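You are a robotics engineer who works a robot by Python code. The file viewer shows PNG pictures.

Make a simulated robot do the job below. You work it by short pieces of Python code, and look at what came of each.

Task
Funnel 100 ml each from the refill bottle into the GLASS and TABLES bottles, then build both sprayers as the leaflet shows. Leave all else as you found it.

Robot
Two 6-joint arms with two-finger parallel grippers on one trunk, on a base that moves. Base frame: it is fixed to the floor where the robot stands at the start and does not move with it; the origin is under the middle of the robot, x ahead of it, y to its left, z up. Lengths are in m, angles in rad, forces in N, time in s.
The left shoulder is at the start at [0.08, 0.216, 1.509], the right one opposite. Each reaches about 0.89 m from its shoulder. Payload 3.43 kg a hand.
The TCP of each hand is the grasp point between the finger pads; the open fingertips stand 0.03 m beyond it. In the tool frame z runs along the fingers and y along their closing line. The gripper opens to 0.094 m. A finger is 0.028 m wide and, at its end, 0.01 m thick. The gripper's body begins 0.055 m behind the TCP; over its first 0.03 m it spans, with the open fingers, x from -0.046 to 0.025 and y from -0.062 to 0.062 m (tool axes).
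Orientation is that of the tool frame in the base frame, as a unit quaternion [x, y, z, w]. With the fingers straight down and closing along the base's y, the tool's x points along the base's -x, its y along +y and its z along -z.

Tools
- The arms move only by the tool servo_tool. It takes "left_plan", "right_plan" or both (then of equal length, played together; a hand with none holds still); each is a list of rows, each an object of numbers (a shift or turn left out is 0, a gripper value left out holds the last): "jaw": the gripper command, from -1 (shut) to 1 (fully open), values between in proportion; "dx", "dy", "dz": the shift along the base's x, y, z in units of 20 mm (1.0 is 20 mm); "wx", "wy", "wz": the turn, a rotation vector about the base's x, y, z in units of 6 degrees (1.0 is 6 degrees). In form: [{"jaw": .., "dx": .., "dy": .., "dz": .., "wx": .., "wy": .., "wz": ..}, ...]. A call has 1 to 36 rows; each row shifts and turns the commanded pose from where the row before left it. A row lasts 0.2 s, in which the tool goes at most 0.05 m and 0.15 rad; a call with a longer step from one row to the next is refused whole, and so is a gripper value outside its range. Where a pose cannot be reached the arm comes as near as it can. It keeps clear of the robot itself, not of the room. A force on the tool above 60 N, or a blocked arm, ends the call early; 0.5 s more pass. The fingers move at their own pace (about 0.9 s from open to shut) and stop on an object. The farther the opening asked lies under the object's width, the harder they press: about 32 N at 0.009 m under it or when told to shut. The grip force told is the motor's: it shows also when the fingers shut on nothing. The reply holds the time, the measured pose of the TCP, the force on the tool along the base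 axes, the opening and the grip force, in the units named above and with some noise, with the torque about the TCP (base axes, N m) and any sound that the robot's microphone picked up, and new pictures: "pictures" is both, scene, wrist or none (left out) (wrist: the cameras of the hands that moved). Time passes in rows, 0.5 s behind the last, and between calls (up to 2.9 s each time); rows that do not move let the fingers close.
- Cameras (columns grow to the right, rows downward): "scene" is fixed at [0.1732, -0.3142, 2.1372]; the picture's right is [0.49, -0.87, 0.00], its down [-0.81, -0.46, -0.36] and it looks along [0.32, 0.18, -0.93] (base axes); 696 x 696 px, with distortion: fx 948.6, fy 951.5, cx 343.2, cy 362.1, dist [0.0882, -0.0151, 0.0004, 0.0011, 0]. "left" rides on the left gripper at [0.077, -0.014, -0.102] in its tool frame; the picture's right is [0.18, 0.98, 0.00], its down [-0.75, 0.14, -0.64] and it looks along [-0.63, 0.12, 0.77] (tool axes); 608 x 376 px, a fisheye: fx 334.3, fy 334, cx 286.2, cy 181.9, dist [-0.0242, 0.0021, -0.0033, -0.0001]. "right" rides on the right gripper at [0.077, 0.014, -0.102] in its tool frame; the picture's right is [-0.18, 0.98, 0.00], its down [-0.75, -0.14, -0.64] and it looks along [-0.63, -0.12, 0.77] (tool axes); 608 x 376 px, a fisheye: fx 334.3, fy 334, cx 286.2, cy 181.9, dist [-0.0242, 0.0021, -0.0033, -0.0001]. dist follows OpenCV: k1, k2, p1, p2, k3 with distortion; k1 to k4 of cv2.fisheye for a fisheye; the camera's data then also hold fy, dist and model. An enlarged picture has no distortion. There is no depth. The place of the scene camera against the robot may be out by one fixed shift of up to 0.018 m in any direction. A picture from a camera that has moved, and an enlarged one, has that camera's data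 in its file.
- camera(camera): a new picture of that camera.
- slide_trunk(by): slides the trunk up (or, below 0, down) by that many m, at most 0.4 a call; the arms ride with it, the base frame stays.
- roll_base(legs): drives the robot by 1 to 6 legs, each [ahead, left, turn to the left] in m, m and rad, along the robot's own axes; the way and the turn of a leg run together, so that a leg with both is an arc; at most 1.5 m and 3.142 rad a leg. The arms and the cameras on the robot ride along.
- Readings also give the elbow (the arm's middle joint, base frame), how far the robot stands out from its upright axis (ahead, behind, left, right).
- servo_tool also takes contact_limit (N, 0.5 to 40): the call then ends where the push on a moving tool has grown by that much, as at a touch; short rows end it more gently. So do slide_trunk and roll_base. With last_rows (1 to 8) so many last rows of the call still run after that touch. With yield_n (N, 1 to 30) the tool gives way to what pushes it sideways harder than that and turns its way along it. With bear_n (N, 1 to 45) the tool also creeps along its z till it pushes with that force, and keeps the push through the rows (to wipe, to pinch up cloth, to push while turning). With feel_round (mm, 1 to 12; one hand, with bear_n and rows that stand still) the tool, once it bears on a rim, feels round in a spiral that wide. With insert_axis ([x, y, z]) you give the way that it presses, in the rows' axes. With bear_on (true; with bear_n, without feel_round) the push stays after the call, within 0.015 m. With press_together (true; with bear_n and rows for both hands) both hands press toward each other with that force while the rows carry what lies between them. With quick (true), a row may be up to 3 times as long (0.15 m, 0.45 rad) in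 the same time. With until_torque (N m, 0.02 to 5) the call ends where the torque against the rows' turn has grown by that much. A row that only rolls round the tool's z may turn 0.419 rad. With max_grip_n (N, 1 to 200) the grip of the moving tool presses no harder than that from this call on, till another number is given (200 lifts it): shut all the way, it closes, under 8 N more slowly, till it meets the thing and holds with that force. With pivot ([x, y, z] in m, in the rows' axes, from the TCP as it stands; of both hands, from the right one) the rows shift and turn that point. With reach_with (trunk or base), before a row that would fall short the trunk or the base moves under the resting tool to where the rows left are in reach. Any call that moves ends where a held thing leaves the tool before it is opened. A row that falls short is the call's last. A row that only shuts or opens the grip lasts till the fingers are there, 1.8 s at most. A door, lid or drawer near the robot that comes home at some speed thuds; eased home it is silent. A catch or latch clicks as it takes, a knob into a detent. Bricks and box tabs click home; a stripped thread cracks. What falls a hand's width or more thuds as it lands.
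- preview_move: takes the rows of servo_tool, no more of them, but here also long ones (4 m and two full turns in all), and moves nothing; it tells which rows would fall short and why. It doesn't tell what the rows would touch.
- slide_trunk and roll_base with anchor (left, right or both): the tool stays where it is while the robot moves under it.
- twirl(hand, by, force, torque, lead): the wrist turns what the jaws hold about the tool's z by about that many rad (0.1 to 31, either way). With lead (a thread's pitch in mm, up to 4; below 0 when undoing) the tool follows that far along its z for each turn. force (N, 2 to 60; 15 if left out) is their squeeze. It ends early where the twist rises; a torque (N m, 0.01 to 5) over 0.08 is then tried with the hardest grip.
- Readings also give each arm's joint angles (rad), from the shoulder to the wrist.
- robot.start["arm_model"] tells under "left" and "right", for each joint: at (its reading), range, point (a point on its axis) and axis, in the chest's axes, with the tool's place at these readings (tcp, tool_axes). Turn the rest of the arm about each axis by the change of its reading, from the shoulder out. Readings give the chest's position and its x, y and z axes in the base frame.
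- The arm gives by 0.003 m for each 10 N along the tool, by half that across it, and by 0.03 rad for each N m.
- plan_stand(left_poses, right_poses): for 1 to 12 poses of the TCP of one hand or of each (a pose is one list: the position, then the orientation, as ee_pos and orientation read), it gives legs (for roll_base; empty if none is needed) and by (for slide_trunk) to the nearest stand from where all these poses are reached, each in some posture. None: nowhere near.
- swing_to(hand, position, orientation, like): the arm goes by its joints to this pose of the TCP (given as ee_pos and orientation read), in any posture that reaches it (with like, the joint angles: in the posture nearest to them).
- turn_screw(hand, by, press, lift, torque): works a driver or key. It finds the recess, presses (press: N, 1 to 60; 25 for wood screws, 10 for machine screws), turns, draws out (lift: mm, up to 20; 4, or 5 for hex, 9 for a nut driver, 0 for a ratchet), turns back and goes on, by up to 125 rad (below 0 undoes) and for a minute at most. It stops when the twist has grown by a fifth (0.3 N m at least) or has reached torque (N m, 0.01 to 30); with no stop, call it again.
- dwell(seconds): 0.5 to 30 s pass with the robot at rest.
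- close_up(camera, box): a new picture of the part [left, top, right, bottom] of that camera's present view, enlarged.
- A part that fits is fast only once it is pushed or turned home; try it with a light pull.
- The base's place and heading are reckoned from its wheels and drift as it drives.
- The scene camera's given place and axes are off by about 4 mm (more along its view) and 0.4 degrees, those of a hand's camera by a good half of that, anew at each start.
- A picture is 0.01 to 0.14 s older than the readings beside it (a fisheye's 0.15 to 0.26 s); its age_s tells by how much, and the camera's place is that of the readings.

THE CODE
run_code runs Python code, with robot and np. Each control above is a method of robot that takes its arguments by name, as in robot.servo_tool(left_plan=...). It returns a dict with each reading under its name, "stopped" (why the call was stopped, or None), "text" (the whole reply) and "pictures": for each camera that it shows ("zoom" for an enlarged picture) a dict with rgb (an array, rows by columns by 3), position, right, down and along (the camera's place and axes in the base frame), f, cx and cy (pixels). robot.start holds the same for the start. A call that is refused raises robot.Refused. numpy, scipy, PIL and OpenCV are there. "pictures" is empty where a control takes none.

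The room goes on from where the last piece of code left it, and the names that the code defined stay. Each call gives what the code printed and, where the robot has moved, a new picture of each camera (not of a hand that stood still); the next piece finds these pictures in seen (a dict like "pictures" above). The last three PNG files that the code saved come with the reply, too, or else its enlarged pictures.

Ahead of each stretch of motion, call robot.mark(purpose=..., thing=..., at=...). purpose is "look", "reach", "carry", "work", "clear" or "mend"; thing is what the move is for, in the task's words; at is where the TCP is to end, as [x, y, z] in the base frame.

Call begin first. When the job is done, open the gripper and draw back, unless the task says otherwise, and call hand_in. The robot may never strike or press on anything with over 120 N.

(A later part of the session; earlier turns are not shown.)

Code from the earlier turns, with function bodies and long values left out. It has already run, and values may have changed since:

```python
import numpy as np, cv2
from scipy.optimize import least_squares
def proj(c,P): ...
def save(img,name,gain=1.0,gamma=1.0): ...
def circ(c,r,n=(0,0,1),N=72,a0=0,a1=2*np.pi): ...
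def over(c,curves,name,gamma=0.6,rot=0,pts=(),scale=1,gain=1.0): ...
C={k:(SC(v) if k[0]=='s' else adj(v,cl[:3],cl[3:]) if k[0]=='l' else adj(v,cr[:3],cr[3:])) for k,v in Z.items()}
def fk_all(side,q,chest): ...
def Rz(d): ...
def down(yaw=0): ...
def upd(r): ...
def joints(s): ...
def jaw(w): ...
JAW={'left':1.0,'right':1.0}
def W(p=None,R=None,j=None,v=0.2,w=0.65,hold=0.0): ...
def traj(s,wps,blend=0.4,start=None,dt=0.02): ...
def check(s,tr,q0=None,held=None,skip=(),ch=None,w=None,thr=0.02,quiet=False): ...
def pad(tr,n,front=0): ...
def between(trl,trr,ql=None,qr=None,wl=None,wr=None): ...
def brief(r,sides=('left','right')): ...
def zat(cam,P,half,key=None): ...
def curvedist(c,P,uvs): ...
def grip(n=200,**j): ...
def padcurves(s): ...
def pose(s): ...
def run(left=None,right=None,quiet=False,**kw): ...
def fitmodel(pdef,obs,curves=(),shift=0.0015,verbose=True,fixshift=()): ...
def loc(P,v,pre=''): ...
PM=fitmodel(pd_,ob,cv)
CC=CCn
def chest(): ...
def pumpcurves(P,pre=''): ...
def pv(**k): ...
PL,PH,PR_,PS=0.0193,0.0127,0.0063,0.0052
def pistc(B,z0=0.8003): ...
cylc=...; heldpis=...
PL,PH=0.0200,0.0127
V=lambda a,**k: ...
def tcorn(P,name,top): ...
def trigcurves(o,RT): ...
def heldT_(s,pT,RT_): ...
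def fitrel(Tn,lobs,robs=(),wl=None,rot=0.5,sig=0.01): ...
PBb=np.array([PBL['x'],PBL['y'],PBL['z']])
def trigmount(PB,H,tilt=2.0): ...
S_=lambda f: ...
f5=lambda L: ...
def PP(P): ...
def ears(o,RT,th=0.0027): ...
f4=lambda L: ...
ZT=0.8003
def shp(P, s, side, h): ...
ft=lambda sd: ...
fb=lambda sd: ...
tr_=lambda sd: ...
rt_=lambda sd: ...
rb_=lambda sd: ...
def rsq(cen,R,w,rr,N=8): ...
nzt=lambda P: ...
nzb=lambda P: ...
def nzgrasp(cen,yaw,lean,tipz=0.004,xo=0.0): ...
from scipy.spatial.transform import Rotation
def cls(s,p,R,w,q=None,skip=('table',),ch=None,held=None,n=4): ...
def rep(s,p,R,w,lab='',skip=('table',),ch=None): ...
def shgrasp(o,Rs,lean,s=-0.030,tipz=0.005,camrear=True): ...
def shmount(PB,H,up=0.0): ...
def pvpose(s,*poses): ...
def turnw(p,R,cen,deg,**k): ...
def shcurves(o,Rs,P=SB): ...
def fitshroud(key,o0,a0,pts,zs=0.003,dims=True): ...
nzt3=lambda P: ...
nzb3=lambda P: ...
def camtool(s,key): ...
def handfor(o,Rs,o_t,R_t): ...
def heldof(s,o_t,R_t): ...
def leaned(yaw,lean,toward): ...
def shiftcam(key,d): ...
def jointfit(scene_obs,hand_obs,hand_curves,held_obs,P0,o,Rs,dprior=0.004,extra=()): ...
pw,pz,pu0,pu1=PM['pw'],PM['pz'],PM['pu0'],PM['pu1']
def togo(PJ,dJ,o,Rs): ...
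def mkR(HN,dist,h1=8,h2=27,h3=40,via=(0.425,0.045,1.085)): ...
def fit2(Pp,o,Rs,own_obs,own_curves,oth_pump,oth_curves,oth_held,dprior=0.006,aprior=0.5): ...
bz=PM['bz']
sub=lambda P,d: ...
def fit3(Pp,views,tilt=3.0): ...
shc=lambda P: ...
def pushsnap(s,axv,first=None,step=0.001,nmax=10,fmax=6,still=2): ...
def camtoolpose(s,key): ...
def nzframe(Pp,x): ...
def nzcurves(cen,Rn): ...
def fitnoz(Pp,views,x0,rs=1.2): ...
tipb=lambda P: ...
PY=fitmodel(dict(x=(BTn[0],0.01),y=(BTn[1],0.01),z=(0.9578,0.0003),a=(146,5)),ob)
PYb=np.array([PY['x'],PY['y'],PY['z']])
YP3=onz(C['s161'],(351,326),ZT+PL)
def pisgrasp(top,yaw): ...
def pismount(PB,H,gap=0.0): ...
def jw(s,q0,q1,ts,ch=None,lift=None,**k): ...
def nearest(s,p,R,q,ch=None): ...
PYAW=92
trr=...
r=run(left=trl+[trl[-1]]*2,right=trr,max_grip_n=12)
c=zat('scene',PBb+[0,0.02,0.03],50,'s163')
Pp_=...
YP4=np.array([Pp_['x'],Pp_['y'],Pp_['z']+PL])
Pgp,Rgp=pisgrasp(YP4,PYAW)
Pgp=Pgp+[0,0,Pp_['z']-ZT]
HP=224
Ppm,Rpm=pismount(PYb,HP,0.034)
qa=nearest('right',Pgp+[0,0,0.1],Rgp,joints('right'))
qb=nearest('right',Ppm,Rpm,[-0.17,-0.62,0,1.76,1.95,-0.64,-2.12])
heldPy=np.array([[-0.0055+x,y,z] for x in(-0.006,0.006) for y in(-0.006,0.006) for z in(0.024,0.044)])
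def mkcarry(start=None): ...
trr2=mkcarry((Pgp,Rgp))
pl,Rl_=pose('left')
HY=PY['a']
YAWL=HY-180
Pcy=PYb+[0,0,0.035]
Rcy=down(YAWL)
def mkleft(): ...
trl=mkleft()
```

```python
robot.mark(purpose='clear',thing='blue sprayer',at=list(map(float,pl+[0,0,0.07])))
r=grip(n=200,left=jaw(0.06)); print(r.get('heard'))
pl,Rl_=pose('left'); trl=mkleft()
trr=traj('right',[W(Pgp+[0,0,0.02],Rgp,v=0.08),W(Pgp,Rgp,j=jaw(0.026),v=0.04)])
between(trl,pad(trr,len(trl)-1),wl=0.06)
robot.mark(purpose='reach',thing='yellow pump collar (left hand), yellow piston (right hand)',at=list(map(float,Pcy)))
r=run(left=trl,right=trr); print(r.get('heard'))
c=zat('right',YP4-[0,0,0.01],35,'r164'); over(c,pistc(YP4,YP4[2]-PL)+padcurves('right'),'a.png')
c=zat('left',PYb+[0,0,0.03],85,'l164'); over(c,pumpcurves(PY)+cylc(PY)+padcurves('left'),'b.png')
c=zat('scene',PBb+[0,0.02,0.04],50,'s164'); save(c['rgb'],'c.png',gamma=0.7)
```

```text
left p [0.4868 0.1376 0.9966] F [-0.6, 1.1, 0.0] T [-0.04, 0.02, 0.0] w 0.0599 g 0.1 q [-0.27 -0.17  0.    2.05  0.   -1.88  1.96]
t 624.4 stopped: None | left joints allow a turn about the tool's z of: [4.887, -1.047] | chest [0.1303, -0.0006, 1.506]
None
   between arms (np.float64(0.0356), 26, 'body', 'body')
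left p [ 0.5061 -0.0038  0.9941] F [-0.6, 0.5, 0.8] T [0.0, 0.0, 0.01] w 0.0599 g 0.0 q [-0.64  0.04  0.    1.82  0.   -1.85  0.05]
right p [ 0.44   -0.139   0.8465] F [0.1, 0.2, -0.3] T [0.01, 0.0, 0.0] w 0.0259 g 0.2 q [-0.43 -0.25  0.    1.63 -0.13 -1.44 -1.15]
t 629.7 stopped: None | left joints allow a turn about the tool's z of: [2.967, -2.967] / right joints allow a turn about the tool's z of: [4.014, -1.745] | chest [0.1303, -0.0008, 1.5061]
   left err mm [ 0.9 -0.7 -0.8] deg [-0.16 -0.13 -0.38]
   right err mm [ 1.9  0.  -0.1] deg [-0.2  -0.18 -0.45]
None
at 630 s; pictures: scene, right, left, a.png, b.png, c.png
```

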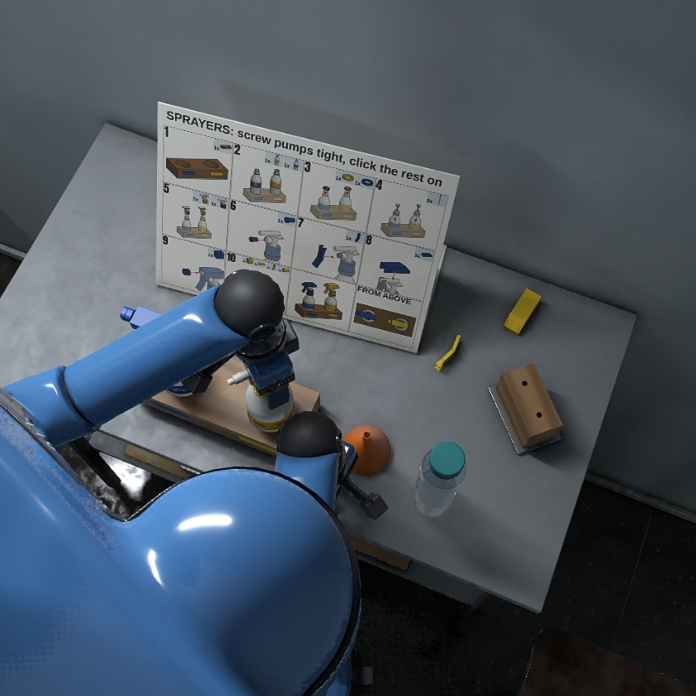

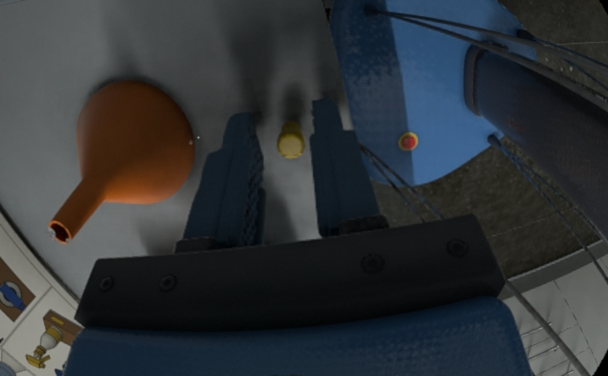

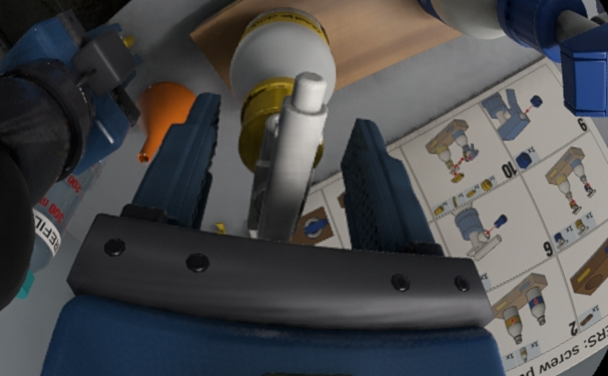

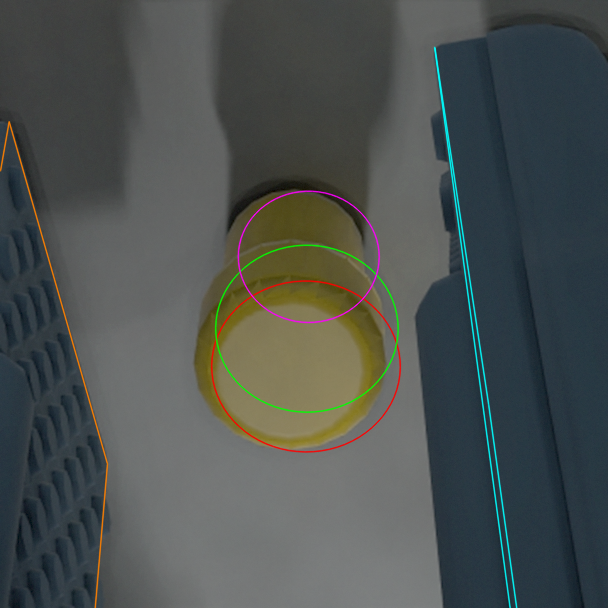

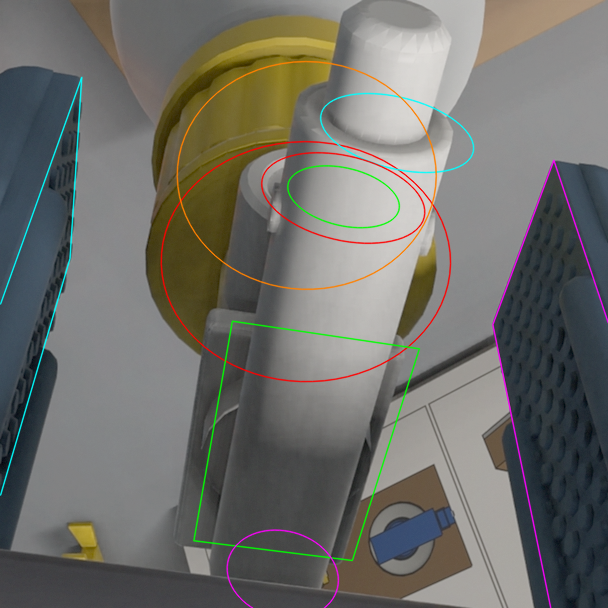

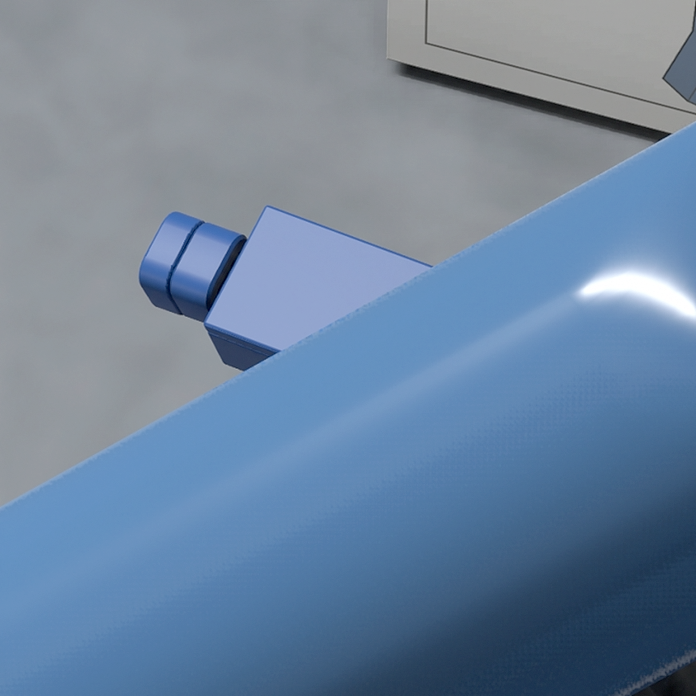

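```python
Pp2=fitmodel(dict(x=(YP4[0],0.01),y=(YP4[1],0.01),z=(Pp_['z'],0.002)),[('r164',lambda P:np.array([P['x'],P['y'],P['z']+PL]),(287,370))],
  [('r164',lambda P:circ([P['x'],P['y'],P['z']+PL-0.0008],PR_,N=120),[(195,362),(288,447),(386,368),(222,425),(355,425)]),('r164',lambda P:circ([P['x'],P['y'],P['z']+0.0005],PS,N=120),[(297,190),(245,215),(350,213)])],fixshift=('r164',))
def campose(s,key):
    "TCP position that goes with the picture's camera data"
    p,R=pose(s); now=CC(robot.camera(camera=s)['pictures'][s],s); return p,R
pr,Rr=pose('right'); tt=Rr.T@(np.array([Pp2['x'],Pp2['y'],Pp2['z']+PL])-pr); print('piston top in tool',np.round(tt*1000,1))
key='l164'
PYl=fitmodel(dict(x=(PY['x'],0.01),y=(PY['y'],0.01),z=(PY['z'],0.01),a=(PY['a'],3)),[(key,lambda P:loc(P,[pu1,pw,pz]),(209,317)),(key,lambda P:loc(P,[pu0,pw,pz]),(175,543)),(key,lambda P:loc(P,[PM['b2'],0,bz]),(395,17))],
  [(key,lambda P:circ(loc(P,[0,0,PM['hc']-0.001]),PM['rc'],N=180),[(146,258),(162,195),(220,152),(165,318),(195,352),(436,275),(420,320)]),(key,shc,[(296,100),(453,135),(420,163),(340,152)])],fixshift=(key,))
pl,Rl_=pose('left'); ct=Rl_.T@(np.array([PYl['x'],PYl['y'],PYl['z']])-pl); print('collar in tool',np.round(ct*1000,1))
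```

```text
{'x': (0.4349, 0.0001), 'y': (-0.137, 0.0004), 'z': (0.8008, 0.0009)}
shifts []
[('r164', (287, 370), [2.4, 0.7]), ('r164', 'curve', [0.7, -1.8, 2.3, 1.9, -0.3]), ('r164', 'curve', [-1.0, -5.5, 1.3])]
piston top in tool [-5.5  1.  24.7]
{'x': (0.4987, 0.0002), 'y': (-0.0028, 0.0002), 'z': (0.9603, 0.0005), 'a': (146.8895, 0.1792)}
shifts []
[('l164', (209, 317), [1.1, 3.1]), ('l164', (175, 543), [0.9, 2.5]), ('l164', (395, 17), [1.5, 4.9]), ('l164', 'curve', [-2.2, -0.8, -5.6, 0.9, 4.7, -0.4, 3.1]), ('l164', 'curve', [-0.6, 0.9, 0.6, 0.2])]
collar in tool [ 2.9 -2.  31.7]
at 630 s; pictures: none, as the robot has not moved
```

```python
dl=Rl_@(ct-np.array([0,0,0.035])); dr=Rr@np.array([0,tt[1],0.0002])
robot.mark(purpose='reach',thing='yellow pump collar (left hand), yellow piston (right hand)',at=list(map(float,pl+dl)))
r=upd(robot.servo_tool(left_plan=[V(dl/2,jaw=float(jaw(0.052))),V(dl/2,jaw=float(jaw(0.043)))],right_plan=[V(dr/2,jaw=float(jaw(0.022))),V(dr/2,jaw=float(jaw(0.018)))]))
r=grip(n=3.5,right=-1); r=grip(n=18,left=-1)
c=zat('right',YP4-[0,0,0.01],35,'r165'); pr,Rr=pose('right'); pis_top=np.array([-0.0055,0,0.0245]); pis_ax=Rr.T@np.array([0,0,-1.]); over(c,heldpis('right'),'a.png')
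pl,Rl_=pose('left')
def mkcarry2(gap,mix):
    Ppm,Rpm=pismount(PYb,HP,gap); qb=nearest('right',Ppm,Rpm,[-0.17,-0.62,0,1.76,1.95,-0.64,-2.12]); ws=[]
    P0_=pr+[0,0,0.07]
    for t in (0.3,0.6,0.85):
        p_,R_=fk_all('right',qa+(qb-qa)*t,chest())[:2]; straight=P0_+(Ppm-P0_)*t; ws.append(W(p_*(1-mix)+straight*mix,R_,w=0.72))
    return traj('right',[W(P0_,Rr,v=0.15)]+ws+[W(Ppm,Rpm,w=0.6,hold=0.4)],blend=0.4)
for gap,mix in ((0.045,0.7),(0.045,0.5),(0.045,0.3)):
    trr=mkcarry2(gap,mix); print(gap,mix,pv(right=trr)[:120]); check('right',trr,held=heldPy,w=0.013,thr=0.035,skip=('table','ypiston'))
    for dly in (1.6,2.2):
        trl=traj('left',[W(pl,Rl_,hold=dly),turnw(pl,Rl_,pl,HP-PYl['a'],w=0.6,hold=0.4)],blend=0); n=max(len(trl),len(trr))-1; between(pad(trl,n),pad(trr,n),wl=0.035,wr=0.013); print(len(trl),len(trr))
```

```text
right p [ 0.437  -0.1401  0.8455] F [0.4, 0.0, 1.2] T [0.01, 0.03, -0.04] w 0.0122 g 2.4 q [-0.44 -0.26  0.    1.64 -0.13 -1.44 -1.14]
t 632.8 stopped: None | right joints allow a turn about the tool's z of: [4.014, -1.745] | chest [0.1302, -0.0007, 1.5061]
left p [ 0.5023 -0.004   0.9981] F [0.2, -1.9, 0.7] T [-0.02, 0.02, 0.0] w 0.0351 g 15.2 q [-0.64  0.03  0.    1.84  0.   -1.87  0.05]
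t 634.5 stopped: None | left joints allow a turn about the tool's z of: [2.967, -2.793] | chest [0.1301, -0.0007, 1.5061]
0.045 0.7 ok
right rows 22 ikerr 0.0000@7 margin 0.39 max dq 0.15 q_end [-0.05 -0.65  0.    1.77  1.87 -0.75 -2.1 ]
   near: []
   between arms (np.float64(0.0346), 0, 'body', 'body')
23 23
   between arms (np.float64(0.03), 16, 'fing', 'fing')
26 23
0.045 0.5 ok
right rows 22 ikerr 0.0000@0 margin 0.39 max dq 0.14 q_end [-0.05 -0.65  0.    1.77  1.87 -0.75 -2.1 ]
   near: [('held', 'yspray', np.float64(34.2), 17)]
   between arms (np.float64(0.0346), 0, 'body', 'body')
23 23
   between arms (np.float64(0.0311), 17, 'fing', 'fing')
26 23
0.045 0.3 ok
right rows 22 ikerr 0.0000@0 margin 0.39 max dq 0.14 q_end [-0.05 -0.65  0.    1.77  1.87 -0.75 -2.1 ]
   near: [('held', 'yspray', np.float64(32.9), 17)]
   between arms (np.float64(0.0346), 0, 'body', 'body')
23 23
   between arms (np.float64(0.0326), 17, 'fing', 'fing')
26 23
at 635 s; pictures: scene, right, left, a.png
```

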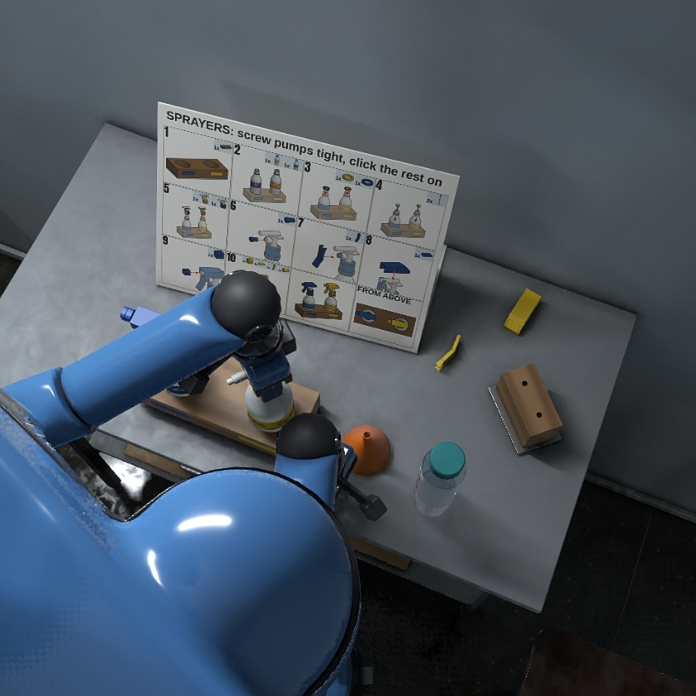

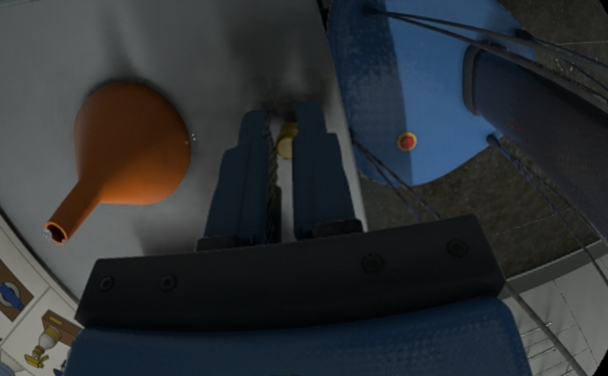

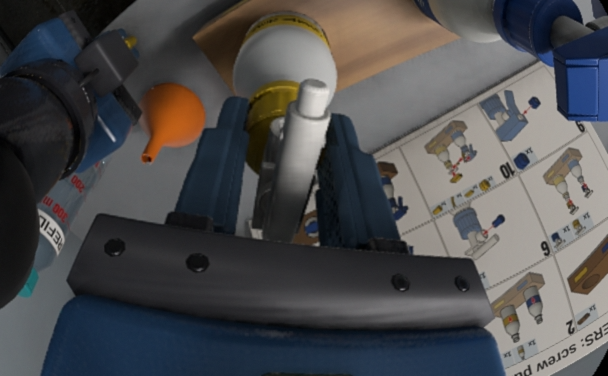

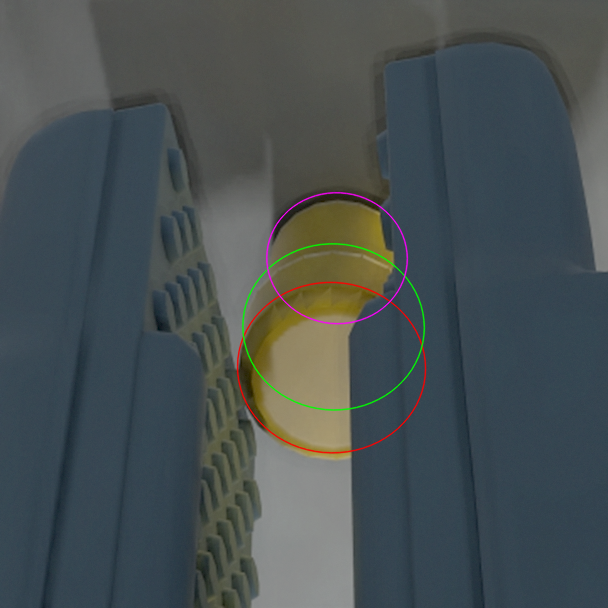

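```python
pis_top=np.array([-0.0061,0,0.0244])
trr=mkcarry2(0.032,0.7); trl=traj('left',[W(pl,Rl_,hold=1.4),turnw(pl,Rl_,pl,HP-PYl['a'],w=0.65,hold=0.4)],blend=0); n=max(len(trl),len(trr))-1
check('right',trr,held=heldPy,w=0.013,thr=0.03,skip=('table','ypiston')); between(pad(trl,n),pad(trr,n),wl=0.035,wr=0.013); t=pv(left=trl,right=trr); print(t)
if t=='ok':
    robot.mark(purpose='carry',thing='yellow piston to the pump',at=list(map(float,trr[-1][0])))
    r=run(left=trl,right=trr); print(r.get('heard'),r.get('left_mean force'))
    PYN=dict(PY); PYN['a']=HP; uP=Rz(HP)[:,0]; mW=loc(PYN,[0.03,0,PM['cz']])
    c=zat('right',mW,36,'r166'); over(c,cylc(PYN)+heldpis('right')+[shc(PYN)],'a.png')
    c=zat('left',mW+uP*0.012,60,'l166'); over(c,cylc(PYN)+heldpis('right')+[shc(PYN)],'b.png')
    c=zat('scene',mW+uP*0.012,24,'s166'); over(c,cylc(PYN)+heldpis('right')+[shc(PYN)],'c.png')
```

```text
right rows 22 ikerr 0.0000@7 margin 0.39 max dq 0.16 q_end [-0.14 -0.63  0.    1.76  1.93 -0.67 -2.12]
   near: [('held', 'yspray', np.float64(23.7), 18), ('held', 'tables', np.float64(29.5), 18)]
   between arms (np.float64(0.0346), 0, 'body', 'body')
ok
left p [ 0.5013 -0.0031  0.9981] F [0.0, -0.5, -0.4] T [-0.03, -0.03, -0.02] w 0.0351 g 15.7 q [-0.64  0.04  0.    1.83  0.   -1.87  1.4 ]
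right p [ 0.4431 -0.0635  0.9928] F [-0.1, -0.7, -0.1] T [0.03, 0.02, 0.03] w 0.0125 g 3.3 q [-0.13 -0.63  0.    1.76  1.92 -0.68 -2.11]
t 639.4 stopped: None | left joints allow a turn about the tool's z of: [4.363, -1.571] / right joints allow a turn about the tool's z of: [5.061, -0.873] | chest [0.1302, -0.0009, 1.5061]
   left err mm [1.1 2.1 1.2] deg [-0.07  0.54  0.11]
   right err mm [ 0.6 -0.6  1.2] deg [ 0.09 -0.11 -0.06]
None [-0.02, -0.07, -0.02]
at 639 s; pictures: scene, right, left, a.png, b.png, c.png
```

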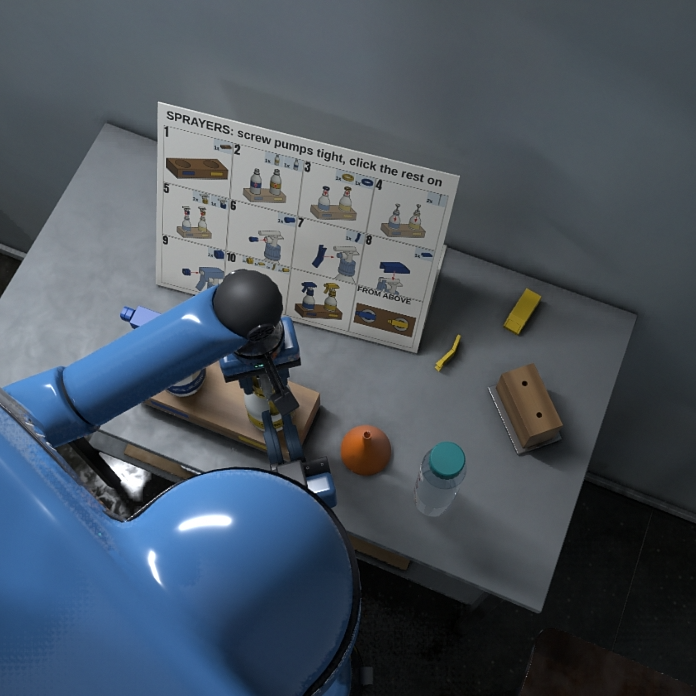

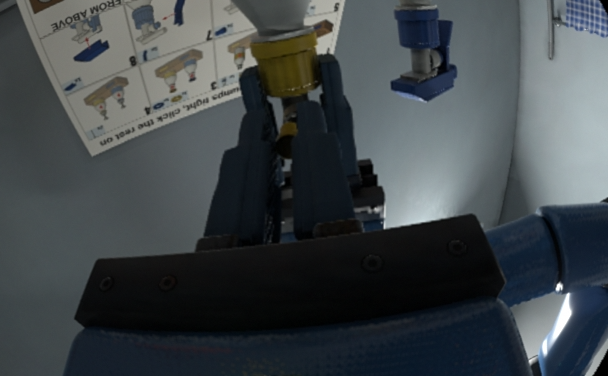

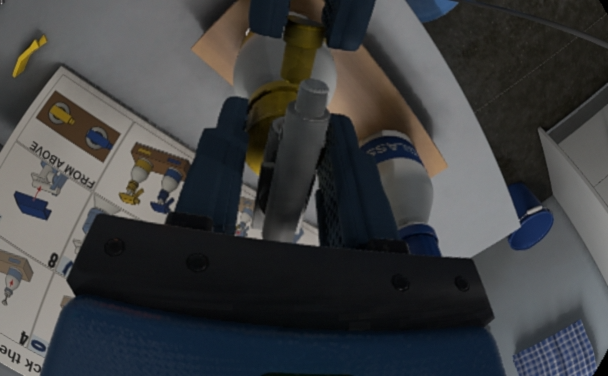

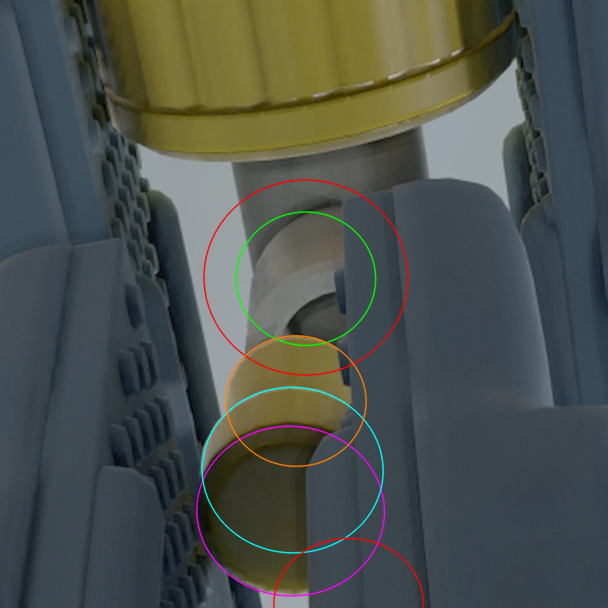

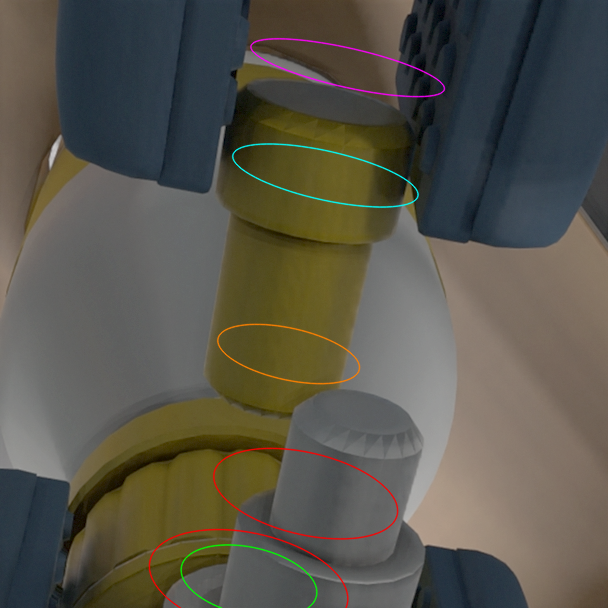

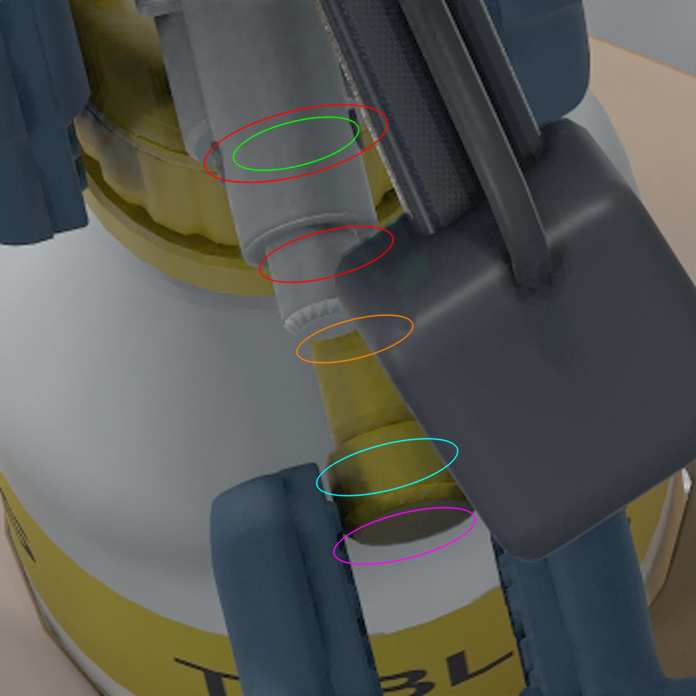

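```python
def pisgeo(Pp,x):
    Rp=Rz(Pp['a']); tip=loc(Pp,[PM['cu'],0,PM['cz']])+Rp@x[:3]; a=Rp@Rotation.from_rotvec(np.radians([0,x[3],x[4]])).as_matrix()[:,0]; u=Rp[:,0]
    return dict(tip=circ(tip+a*0.0007,PS,a,N=120),hb=circ(tip+a*(PH+0.0005),PR_,a,N=120),ht=circ(tip+a*(PL-0.0009),PR_,a,N=120),face=(tip+a*PL)[None],
      mo=circ(loc(Pp,[PM['cu'],0,PM['cz']]),PM['cr'],u,N=120),mi=circ(loc(Pp,[PM['cu'],0,PM['cz']]),PM['ci'],u,N=120),sh=shc(Pp),bt=loc(Pp,[PM['b2'],0,bz])[None],ctop=circ(loc(Pp,[0,0,0.0243]),0.0172,N=180))
def fitgen(geo,x0,sg,views,names):
    keys=list(views); n=len(x0)
    def res(x,lab=None):
        g=geo(x); out=[]
        for i,k in enumerate(keys):
            e=x[n+3*i:n+3*i+3]
            for nm,uv in views[k].items():
                d=(proj(C[k],g[nm][0]-e)[0]-uv) if len(g[nm])==1 else curvedist(C[k],g[nm]-e,uv); out+=list(d/2.5)
                if lab is not None: lab.append((k,nm,np.round(d).astype(int).tolist()))
        return np.r_[out,(x[:n]-x0)/sg,x[n:]/0.004]
    s=least_squares(res,np.r_[x0,np.zeros(3*len(keys))],loss='soft_l1',x_scale=np.r_[np.where(np.array(sg)<0.1,0.001,1),[.001]*3*len(keys)]); lab=[]; res(s.x,lab)
    sd=np.sqrt(np.diag(np.linalg.inv(s.jac.T@s.jac))); sc=np.where(np.array(sg)<0.1,1000,1)
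    print({a:(round(float(b),2),round(float(c_),2)) for a,b,c_ in zip(names,s.x[:n]*sc,sd[:n]*sc)},'cams',np.round(s.x[n:]*1000,1)); print(lab); return s.x
V166={'r166':dict(mo=[(335,260),(290,279),(258,318)],mi=[(330,294),(300,311),(287,333)],tip=[(295,336),(245,356),(228,392)],ht=[(290,427),(225,455),(200,520),(250,587),(295,597)],ctop=[(200,160),(330,153),(430,126)]),
 'l166':dict(bt=(355,417),sh=[(235,520),(300,566),(375,580),(425,545)],face=(323,103),hb=[(218,192),(290,236),(370,243),(405,215)],tip=[(205,375),(245,408),(290,416)]),
 's166':dict(sh=[(243,258),(300,222),(360,215)],face=(405,522),hb=[(330,452),(385,425)],tip=[(311,343),(350,332)])}
xp=fitgen(lambda x:pisgeo(PYN,x),np.array([0.02,0,0,0,0]),np.array([0.01,0.01,0.01,1.0,1.0]),V166,['u','v','z','pitch','yaw'])
g=pisgeo(PYN,xp)
for i,(k,nm) in enumerate((('r166','a.png'),('l166','b.png'),('s166','c.png'))): over(C[k],[g[q]-xp[5+3*i:8+3*i] for q in('tip','hb','ht','mo','mi','sh','ctop')],nm)
```

```text
{'u': (16.21, 0.2), 'v': (2.87, 0.24), 'z': (-4.26, 0.32), 'pitch': (0.08, 0.66), 'yaw': (0.38, 0.64)} cams [ 9.1  4.1 -3.4  0.5 -1.7 -3.2  0.4 -1.5 -1.2]
[('r166', 'mo', [-4, -3, -2]), ('r166', 'mi', [-3, -1, -1]), ('r166', 'tip', [-5, 2, 4]), ('r166', 'ht', [-3, 0, 2, -1, -4]), ('r166', 'ctop', [9, 5, 5]), ('l166', 'bt', [4, -2]), ('l166', 'sh', [2, -4, -1, 2]), ('l166', 'face', [3, 2]), ('l166', 'hb', [-1, 1, 0, 16]), ('l166', 'tip', [-1, 3, 3]), ('s166', 'sh', [-2, 1, 3]), ('s166', 'face', [4, -3]), ('s166', 'hb', [-2, 0]), ('s166', 'tip', [3, -7])]
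at 639 s; pictures: a.png, b.png, c.png
```

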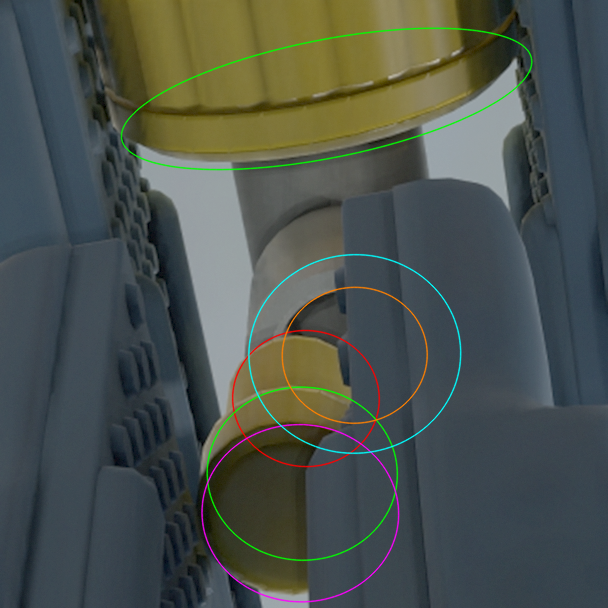

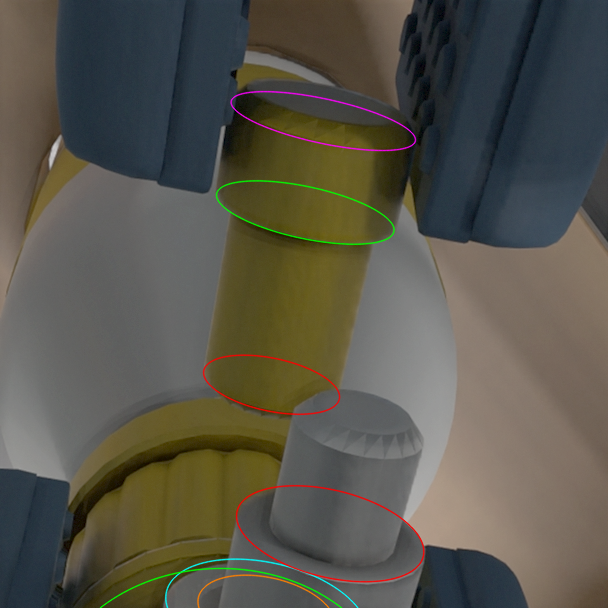

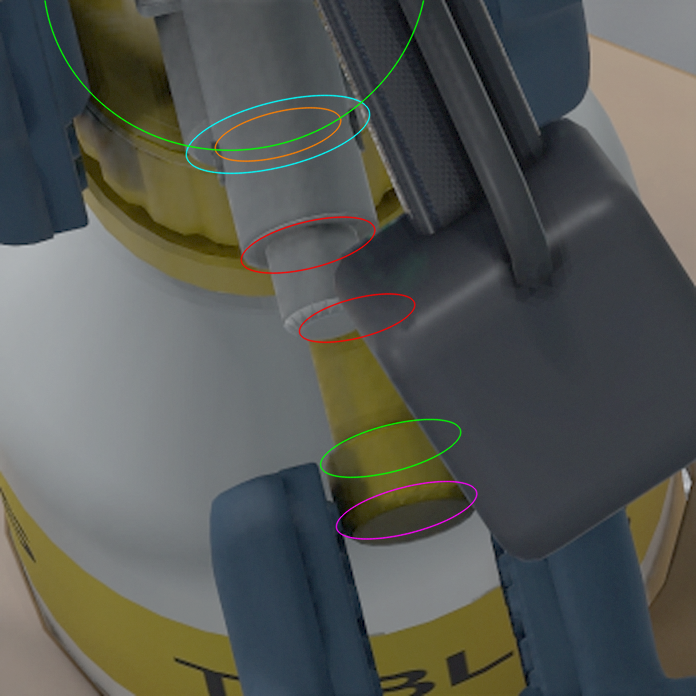

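```python
Rp=Rz(HP); lat=Rp@np.array([0,-0.0028,0.0042]); pr,Rr=pose('right')
robot.mark(purpose='carry',thing='yellow piston into the cylinder',at=list(map(float,pr+lat-uP*0.029)))
r=upd(robot.servo_tool(right_plan=[V(lat*0.5-uP*0.0035),V(lat*0.5-uP*0.005),V(-uP*0.004),{},{}])); brief(r,('right',))
c=zat('right',mW-xp[5:8]-uP*0.004,30,'r167'); save(c['rgb'],'a.png',gamma=0.55)
c=zat('left',mW+uP*0.002-xp[8:11],50,'l167'); save(c['rgb'],'b.png',gamma=0.55)
c=zat('scene',mW+uP*0.006,16,'s167'); save(c['rgb'],'c.png',gamma=0.55)
```

```text
right p [ 0.4518 -0.0533  0.998 ] F [0.2, 0.0, 1.1] T [0.02, 0.01, -0.01] w 0.0125 g 2.8 q [-0.23 -0.61  0.    1.77  1.97 -0.59 -2.13]
t 640.8 stopped: None | right joints allow a turn about the tool's z of: [5.061, -0.873] | chest [0.1303, -0.0008, 1.5061]
at 641 s; pictures: scene, right, a.png, b.png, c.png
```

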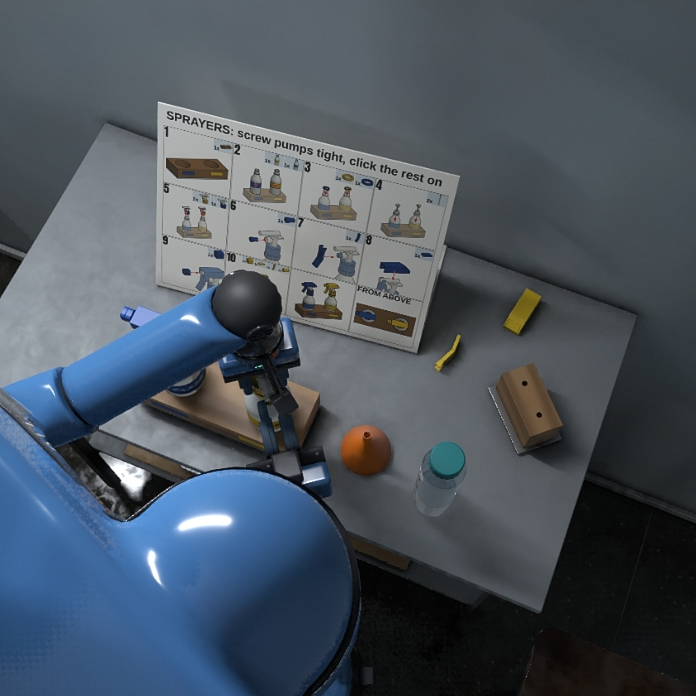

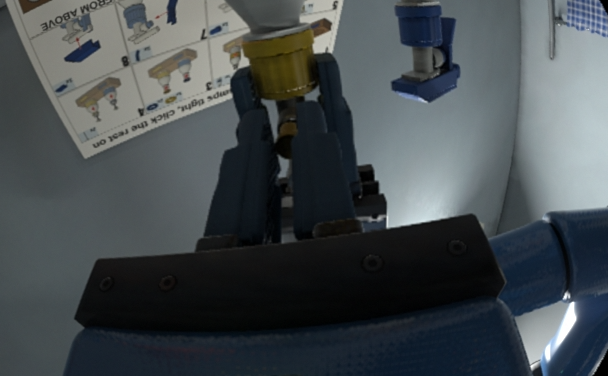

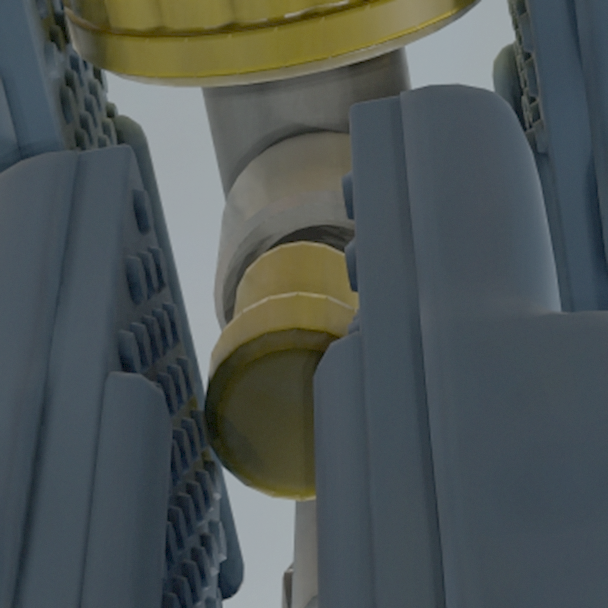

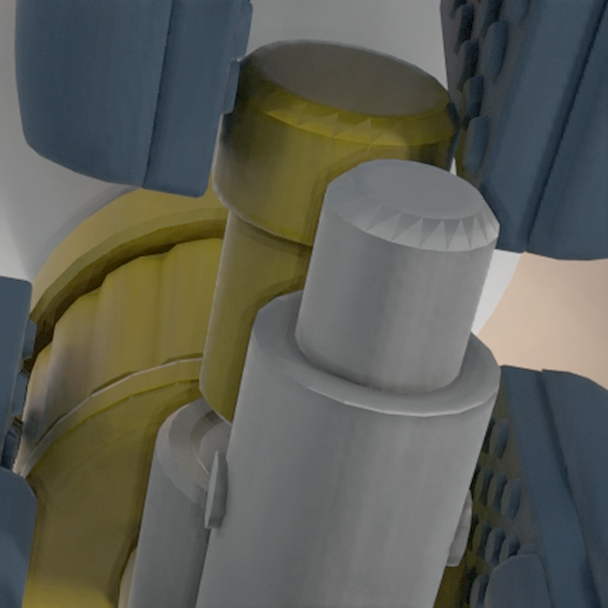

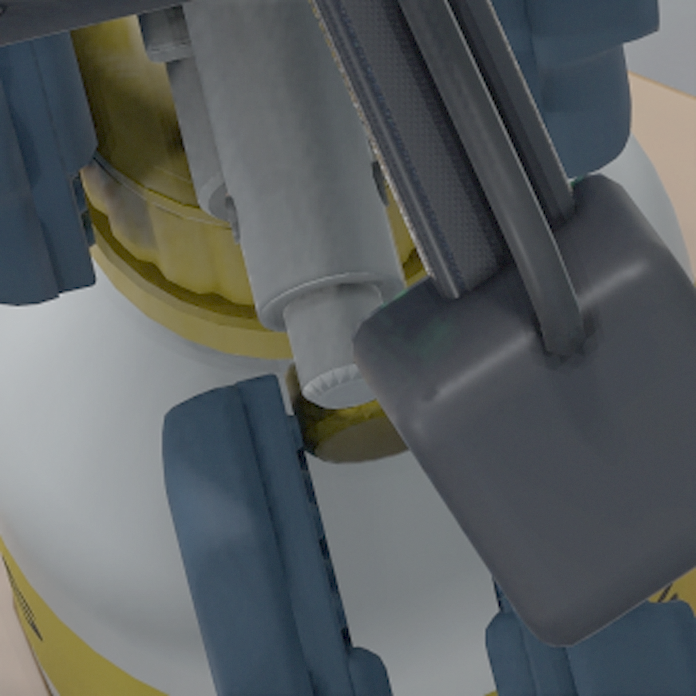

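```python
V167={'r167':dict(mo=[(215,290),(235,236),(280,201),(335,191)],tip=[(300,241),(255,262),(237,295),(335,249)],hb=[(298,293),(240,318),(212,355)],ht=[(300,328),(235,352),(205,420),(240,478),(300,499)],ctop=[(150,84),(300,76),(400,47)]),
 'l167':dict(bt=(415,190),sh=[(253,320),(310,385),(400,414),(470,403),(499,370)],face=(343,80),hb=[(215,180),(250,220),(310,245)],tip=[(200,388),(228,420)],mo=[(157,440),(175,413),(197,401),(165,475),(200,503)]),
 's167':dict(sh=[(258,315),(310,280),(370,272)],ht=[(303,440),(340,462),(400,453)])}
xp=fitgen(lambda x:pisgeo(PYN,x),np.array([0.004,0,0,0.1,0.3]),np.array([0.01,0.01,0.01,0.8,0.8]),V167,['u','v','z','pitch','yaw'])
g=pisgeo(PYN,xp)
for i,(k,nm) in enumerate((('r167','a.png'),('l167','b.png'))): over(C[k],[g[q]-xp[5+3*i:8+3*i] for q in('tip','hb','ht','mo','mi','sh','ctop')],nm)
```

```text
{'u': (3.08, 0.18), 'v': (1.27, 0.16), 'z': (-0.13, 0.3), 'pitch': (0.46, 0.52), 'yaw': (0.68, 0.48)} cams [ 5.7 -0.4 -6.   2.4 -1.5 -3.1  1.2 -1.7 -1.9]
[('r167', 'mo', [0, -7, -11, -11]), ('r167', 'tip', [-1, -1, 1, -3]), ('r167', 'hb', [1, -2, 2]), ('r167', 'ht', [1, 0, 1, -1, -1]), ('r167', 'ctop', [5, 3, 5]), ('l167', 'bt', [-1, 7]), ('l167', 'sh', [0, -5, -1, -5, 0]), ('l167', 'face', [6, -3]), ('l167', 'hb', [-3, -1, 2]), ('l167', 'tip', [-1, -1]), ('l167', 'mo', [3, -5, -6, 10, 8]), ('s167', 'sh', [0, 3, 2]), ('s167', 'ht', [0, 2, 5])]
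at 641 s; pictures: a.png, b.png
```

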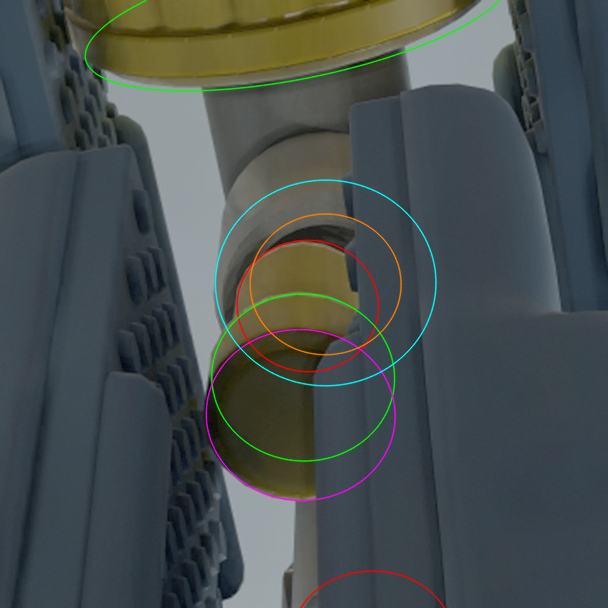

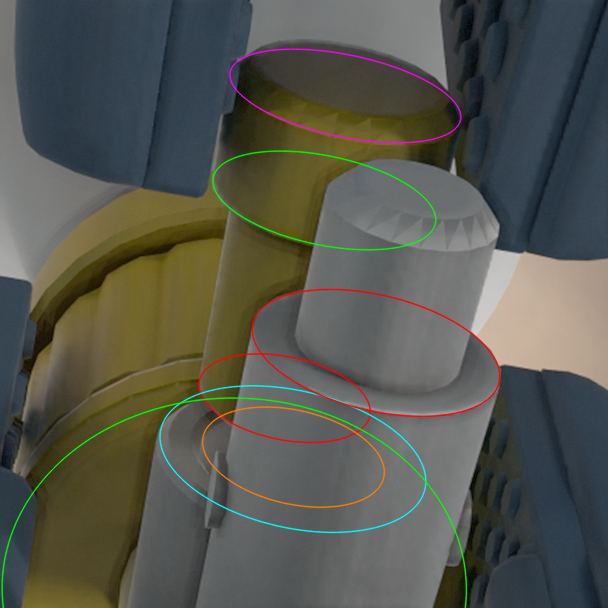

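```python
def pisgeo2(Pp,x):
    cu,cz,cr=PM['cu'],PM['cz'],PM['cr']; PM['cu']+=x[5]; PM['cz']+=x[6]; PM['cr']+=x[7]
    try: return pisgeo(Pp,x)
    finally: PM['cu'],PM['cz'],PM['cr']=cu,cz,cr
xp=fitgen(lambda x:pisgeo2(PYN,x),np.array([0.004,0,0,0.1,0.3,0,0,0]),np.array([0.01,0.01,0.01,0.8,0.8,0.001,0.001,0.0003]),V167,['u','v','z','pitch','yaw','dcu','dcz','dcr'])
g=pisgeo2(PYN,xp)
for i,(k,nm) in enumerate((('r167','a.png'),('l167','b.png'))): over(C[k],[g[q]-xp[8+3*i:11+3*i] for q in('tip','hb','ht','mo','mi','sh')],nm)
```

```text
{'u': (7.32, 0.48), 'v': (1.11, 0.37), 'z': (3.88, 0.72), 'pitch': (-1.18, 1.06), 'yaw': (0.91, 0.9), 'dcu': (-6.37, 0.5), 'dcz': (-9.49, 0.81), 'dcr': (-0.14, 0.15)} cams [-1.8  0.3 -7.3  2.5 -1.4 -3.1  1.3 -1.4 -2.4]
[('r167', 'mo', [49, -6, -28, 7]), ('r167', 'tip', [6, -24, 1, 42]), ('r167', 'hb', [-6, -57, -26]), ('r167', 'ht', [-2, -61, 1, 61, 99]), ('r167', 'ctop', [15, -4, -14]), ('l167', 'bt', [0, 4]), ('l167', 'sh', [1, -2, 2, -3, -1]), ('l167', 'face', [-4, 0]), ('l167', 'hb', [-5, -1, 4]), ('l167', 'tip', [4, 11]), ('l167', 'mo', [-3, -1, 2, 1, 1]), ('s167', 'sh', [2, 5, 3]), ('s167', 'ht', [-2, 4, 7])]
at 641 s; pictures: a.png, b.png
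```

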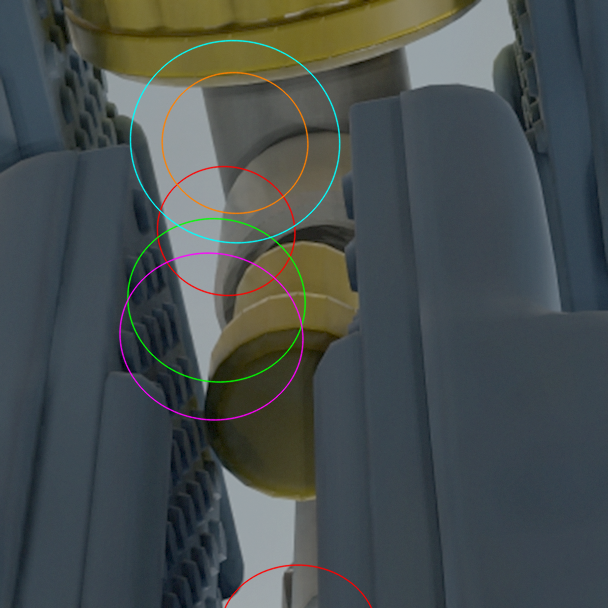

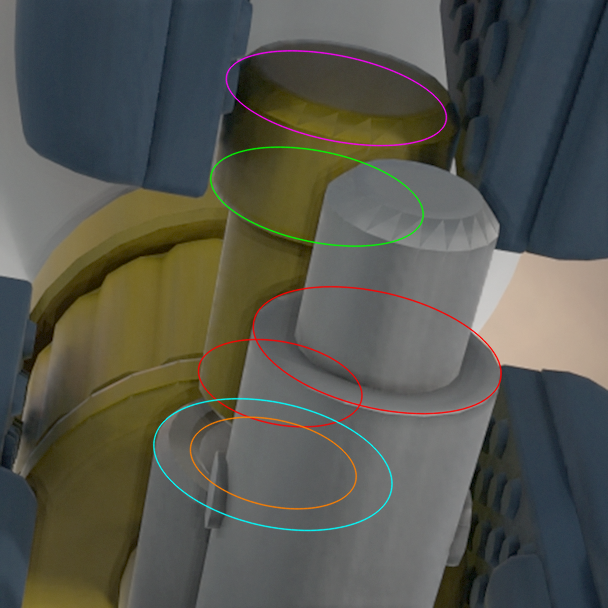

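```python
def fitgen(geo,x0,sg,views,names,e0=None,xs=None):
    keys=list(views); n=len(x0)
    def res(x,lab=None):
        g=geo(x); out=[]
        for i,k in enumerate(keys):
            e=x[n+3*i:n+3*i+3]
            for nm,uv in views[k].items():
                d=(proj(C[k],g[nm][0]-e)[0]-uv) if len(g[nm])==1 else curvedist(C[k],g[nm]-e,uv); out+=list(d/2.5)
                if lab is not None: lab.append((k,nm,np.round(d).astype(int).tolist()))
        return np.r_[out,(x[:n]-x0)/sg,x[n:]/0.004]
    s=least_squares(res,np.r_[x0 if xs is None else xs,np.zeros(3*len(keys)) if e0 is None else e0],loss='soft_l1',x_scale=np.r_[np.where(np.array(sg)<0.1,0.001,1),[.001]*3*len(keys)]); lab=[]; res(s.x,lab)
    sd=np.sqrt(np.diag(np.linalg.inv(s.jac.T@s.jac))); sc=np.where(np.array(sg)<0.1,1000,1)
    print({a:(round(float(b),2),round(float(c_),2)) for a,b,c_ in zip(names,s.x[:n]*sc,sd[:n]*sc)},'cams',np.round(s.x[n:]*1000,1)); print(lab); return s.x
xp=fitgen(lambda x:pisgeo2(PYN,x),np.array([0.003,0.0012,0,0.1,0.3,0,0,0]),np.array([0.01,0.01,0.01,0.8,0.8,0.001,0.001,0.0003]),V167,['u','v','z','pitch','yaw','dcu','dcz','dcr'],e0=np.array([5.7,-0.4,-6,2.4,-1.5,-3.1,1.2,-1.7,-1.9])/1000)
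g=pisgeo2(PYN,xp)
for i,(k,nm) in enumerate((('r167','a.png'),('l167','b.png'))): over(C[k],[g[q]-xp[8+3*i:11+3*i] for q in('tip','hb','ht','mo','mi','sh')],nm)
```

```text
{'u': (3.18, 0.17), 'v': (1.31, 0.16), 'z': (-1.11, 0.22), 'pitch': (0.31, 0.51), 'yaw': (0.71, 0.47), 'dcu': (0.01, 0.17), 'dcz': (1.47, 0.22), 'dcr': (0.18, 0.14)} cams [ 4.1 -1.6 -6.3  2.3 -1.7 -2.3  1.3 -1.6 -2. ]
[('r167', 'mo', [0, 0, -1, 0]), ('r167', 'tip', [0, -1, 0, -2]), ('r167', 'hb', [2, -2, 2]), ('r167', 'ht', [2, 0, 1, -1, 1]), ('r167', 'ctop', [1, -1, 1]), ('l167', 'bt', [-1, 4]), ('l167', 'sh', [1, -1, 3, -1, 1]), ('l167', 'face', [6, -2]), ('l167', 'hb', [-2, -1, 2]), ('l167', 'tip', [0, 0]), ('l167', 'mo', [1, 0, 0, 2, -2]), ('s167', 'sh', [0, 4, 3]), ('s167', 'ht', [0, 3, 6])]
at 641 s; pictures: a.png, b.png
```

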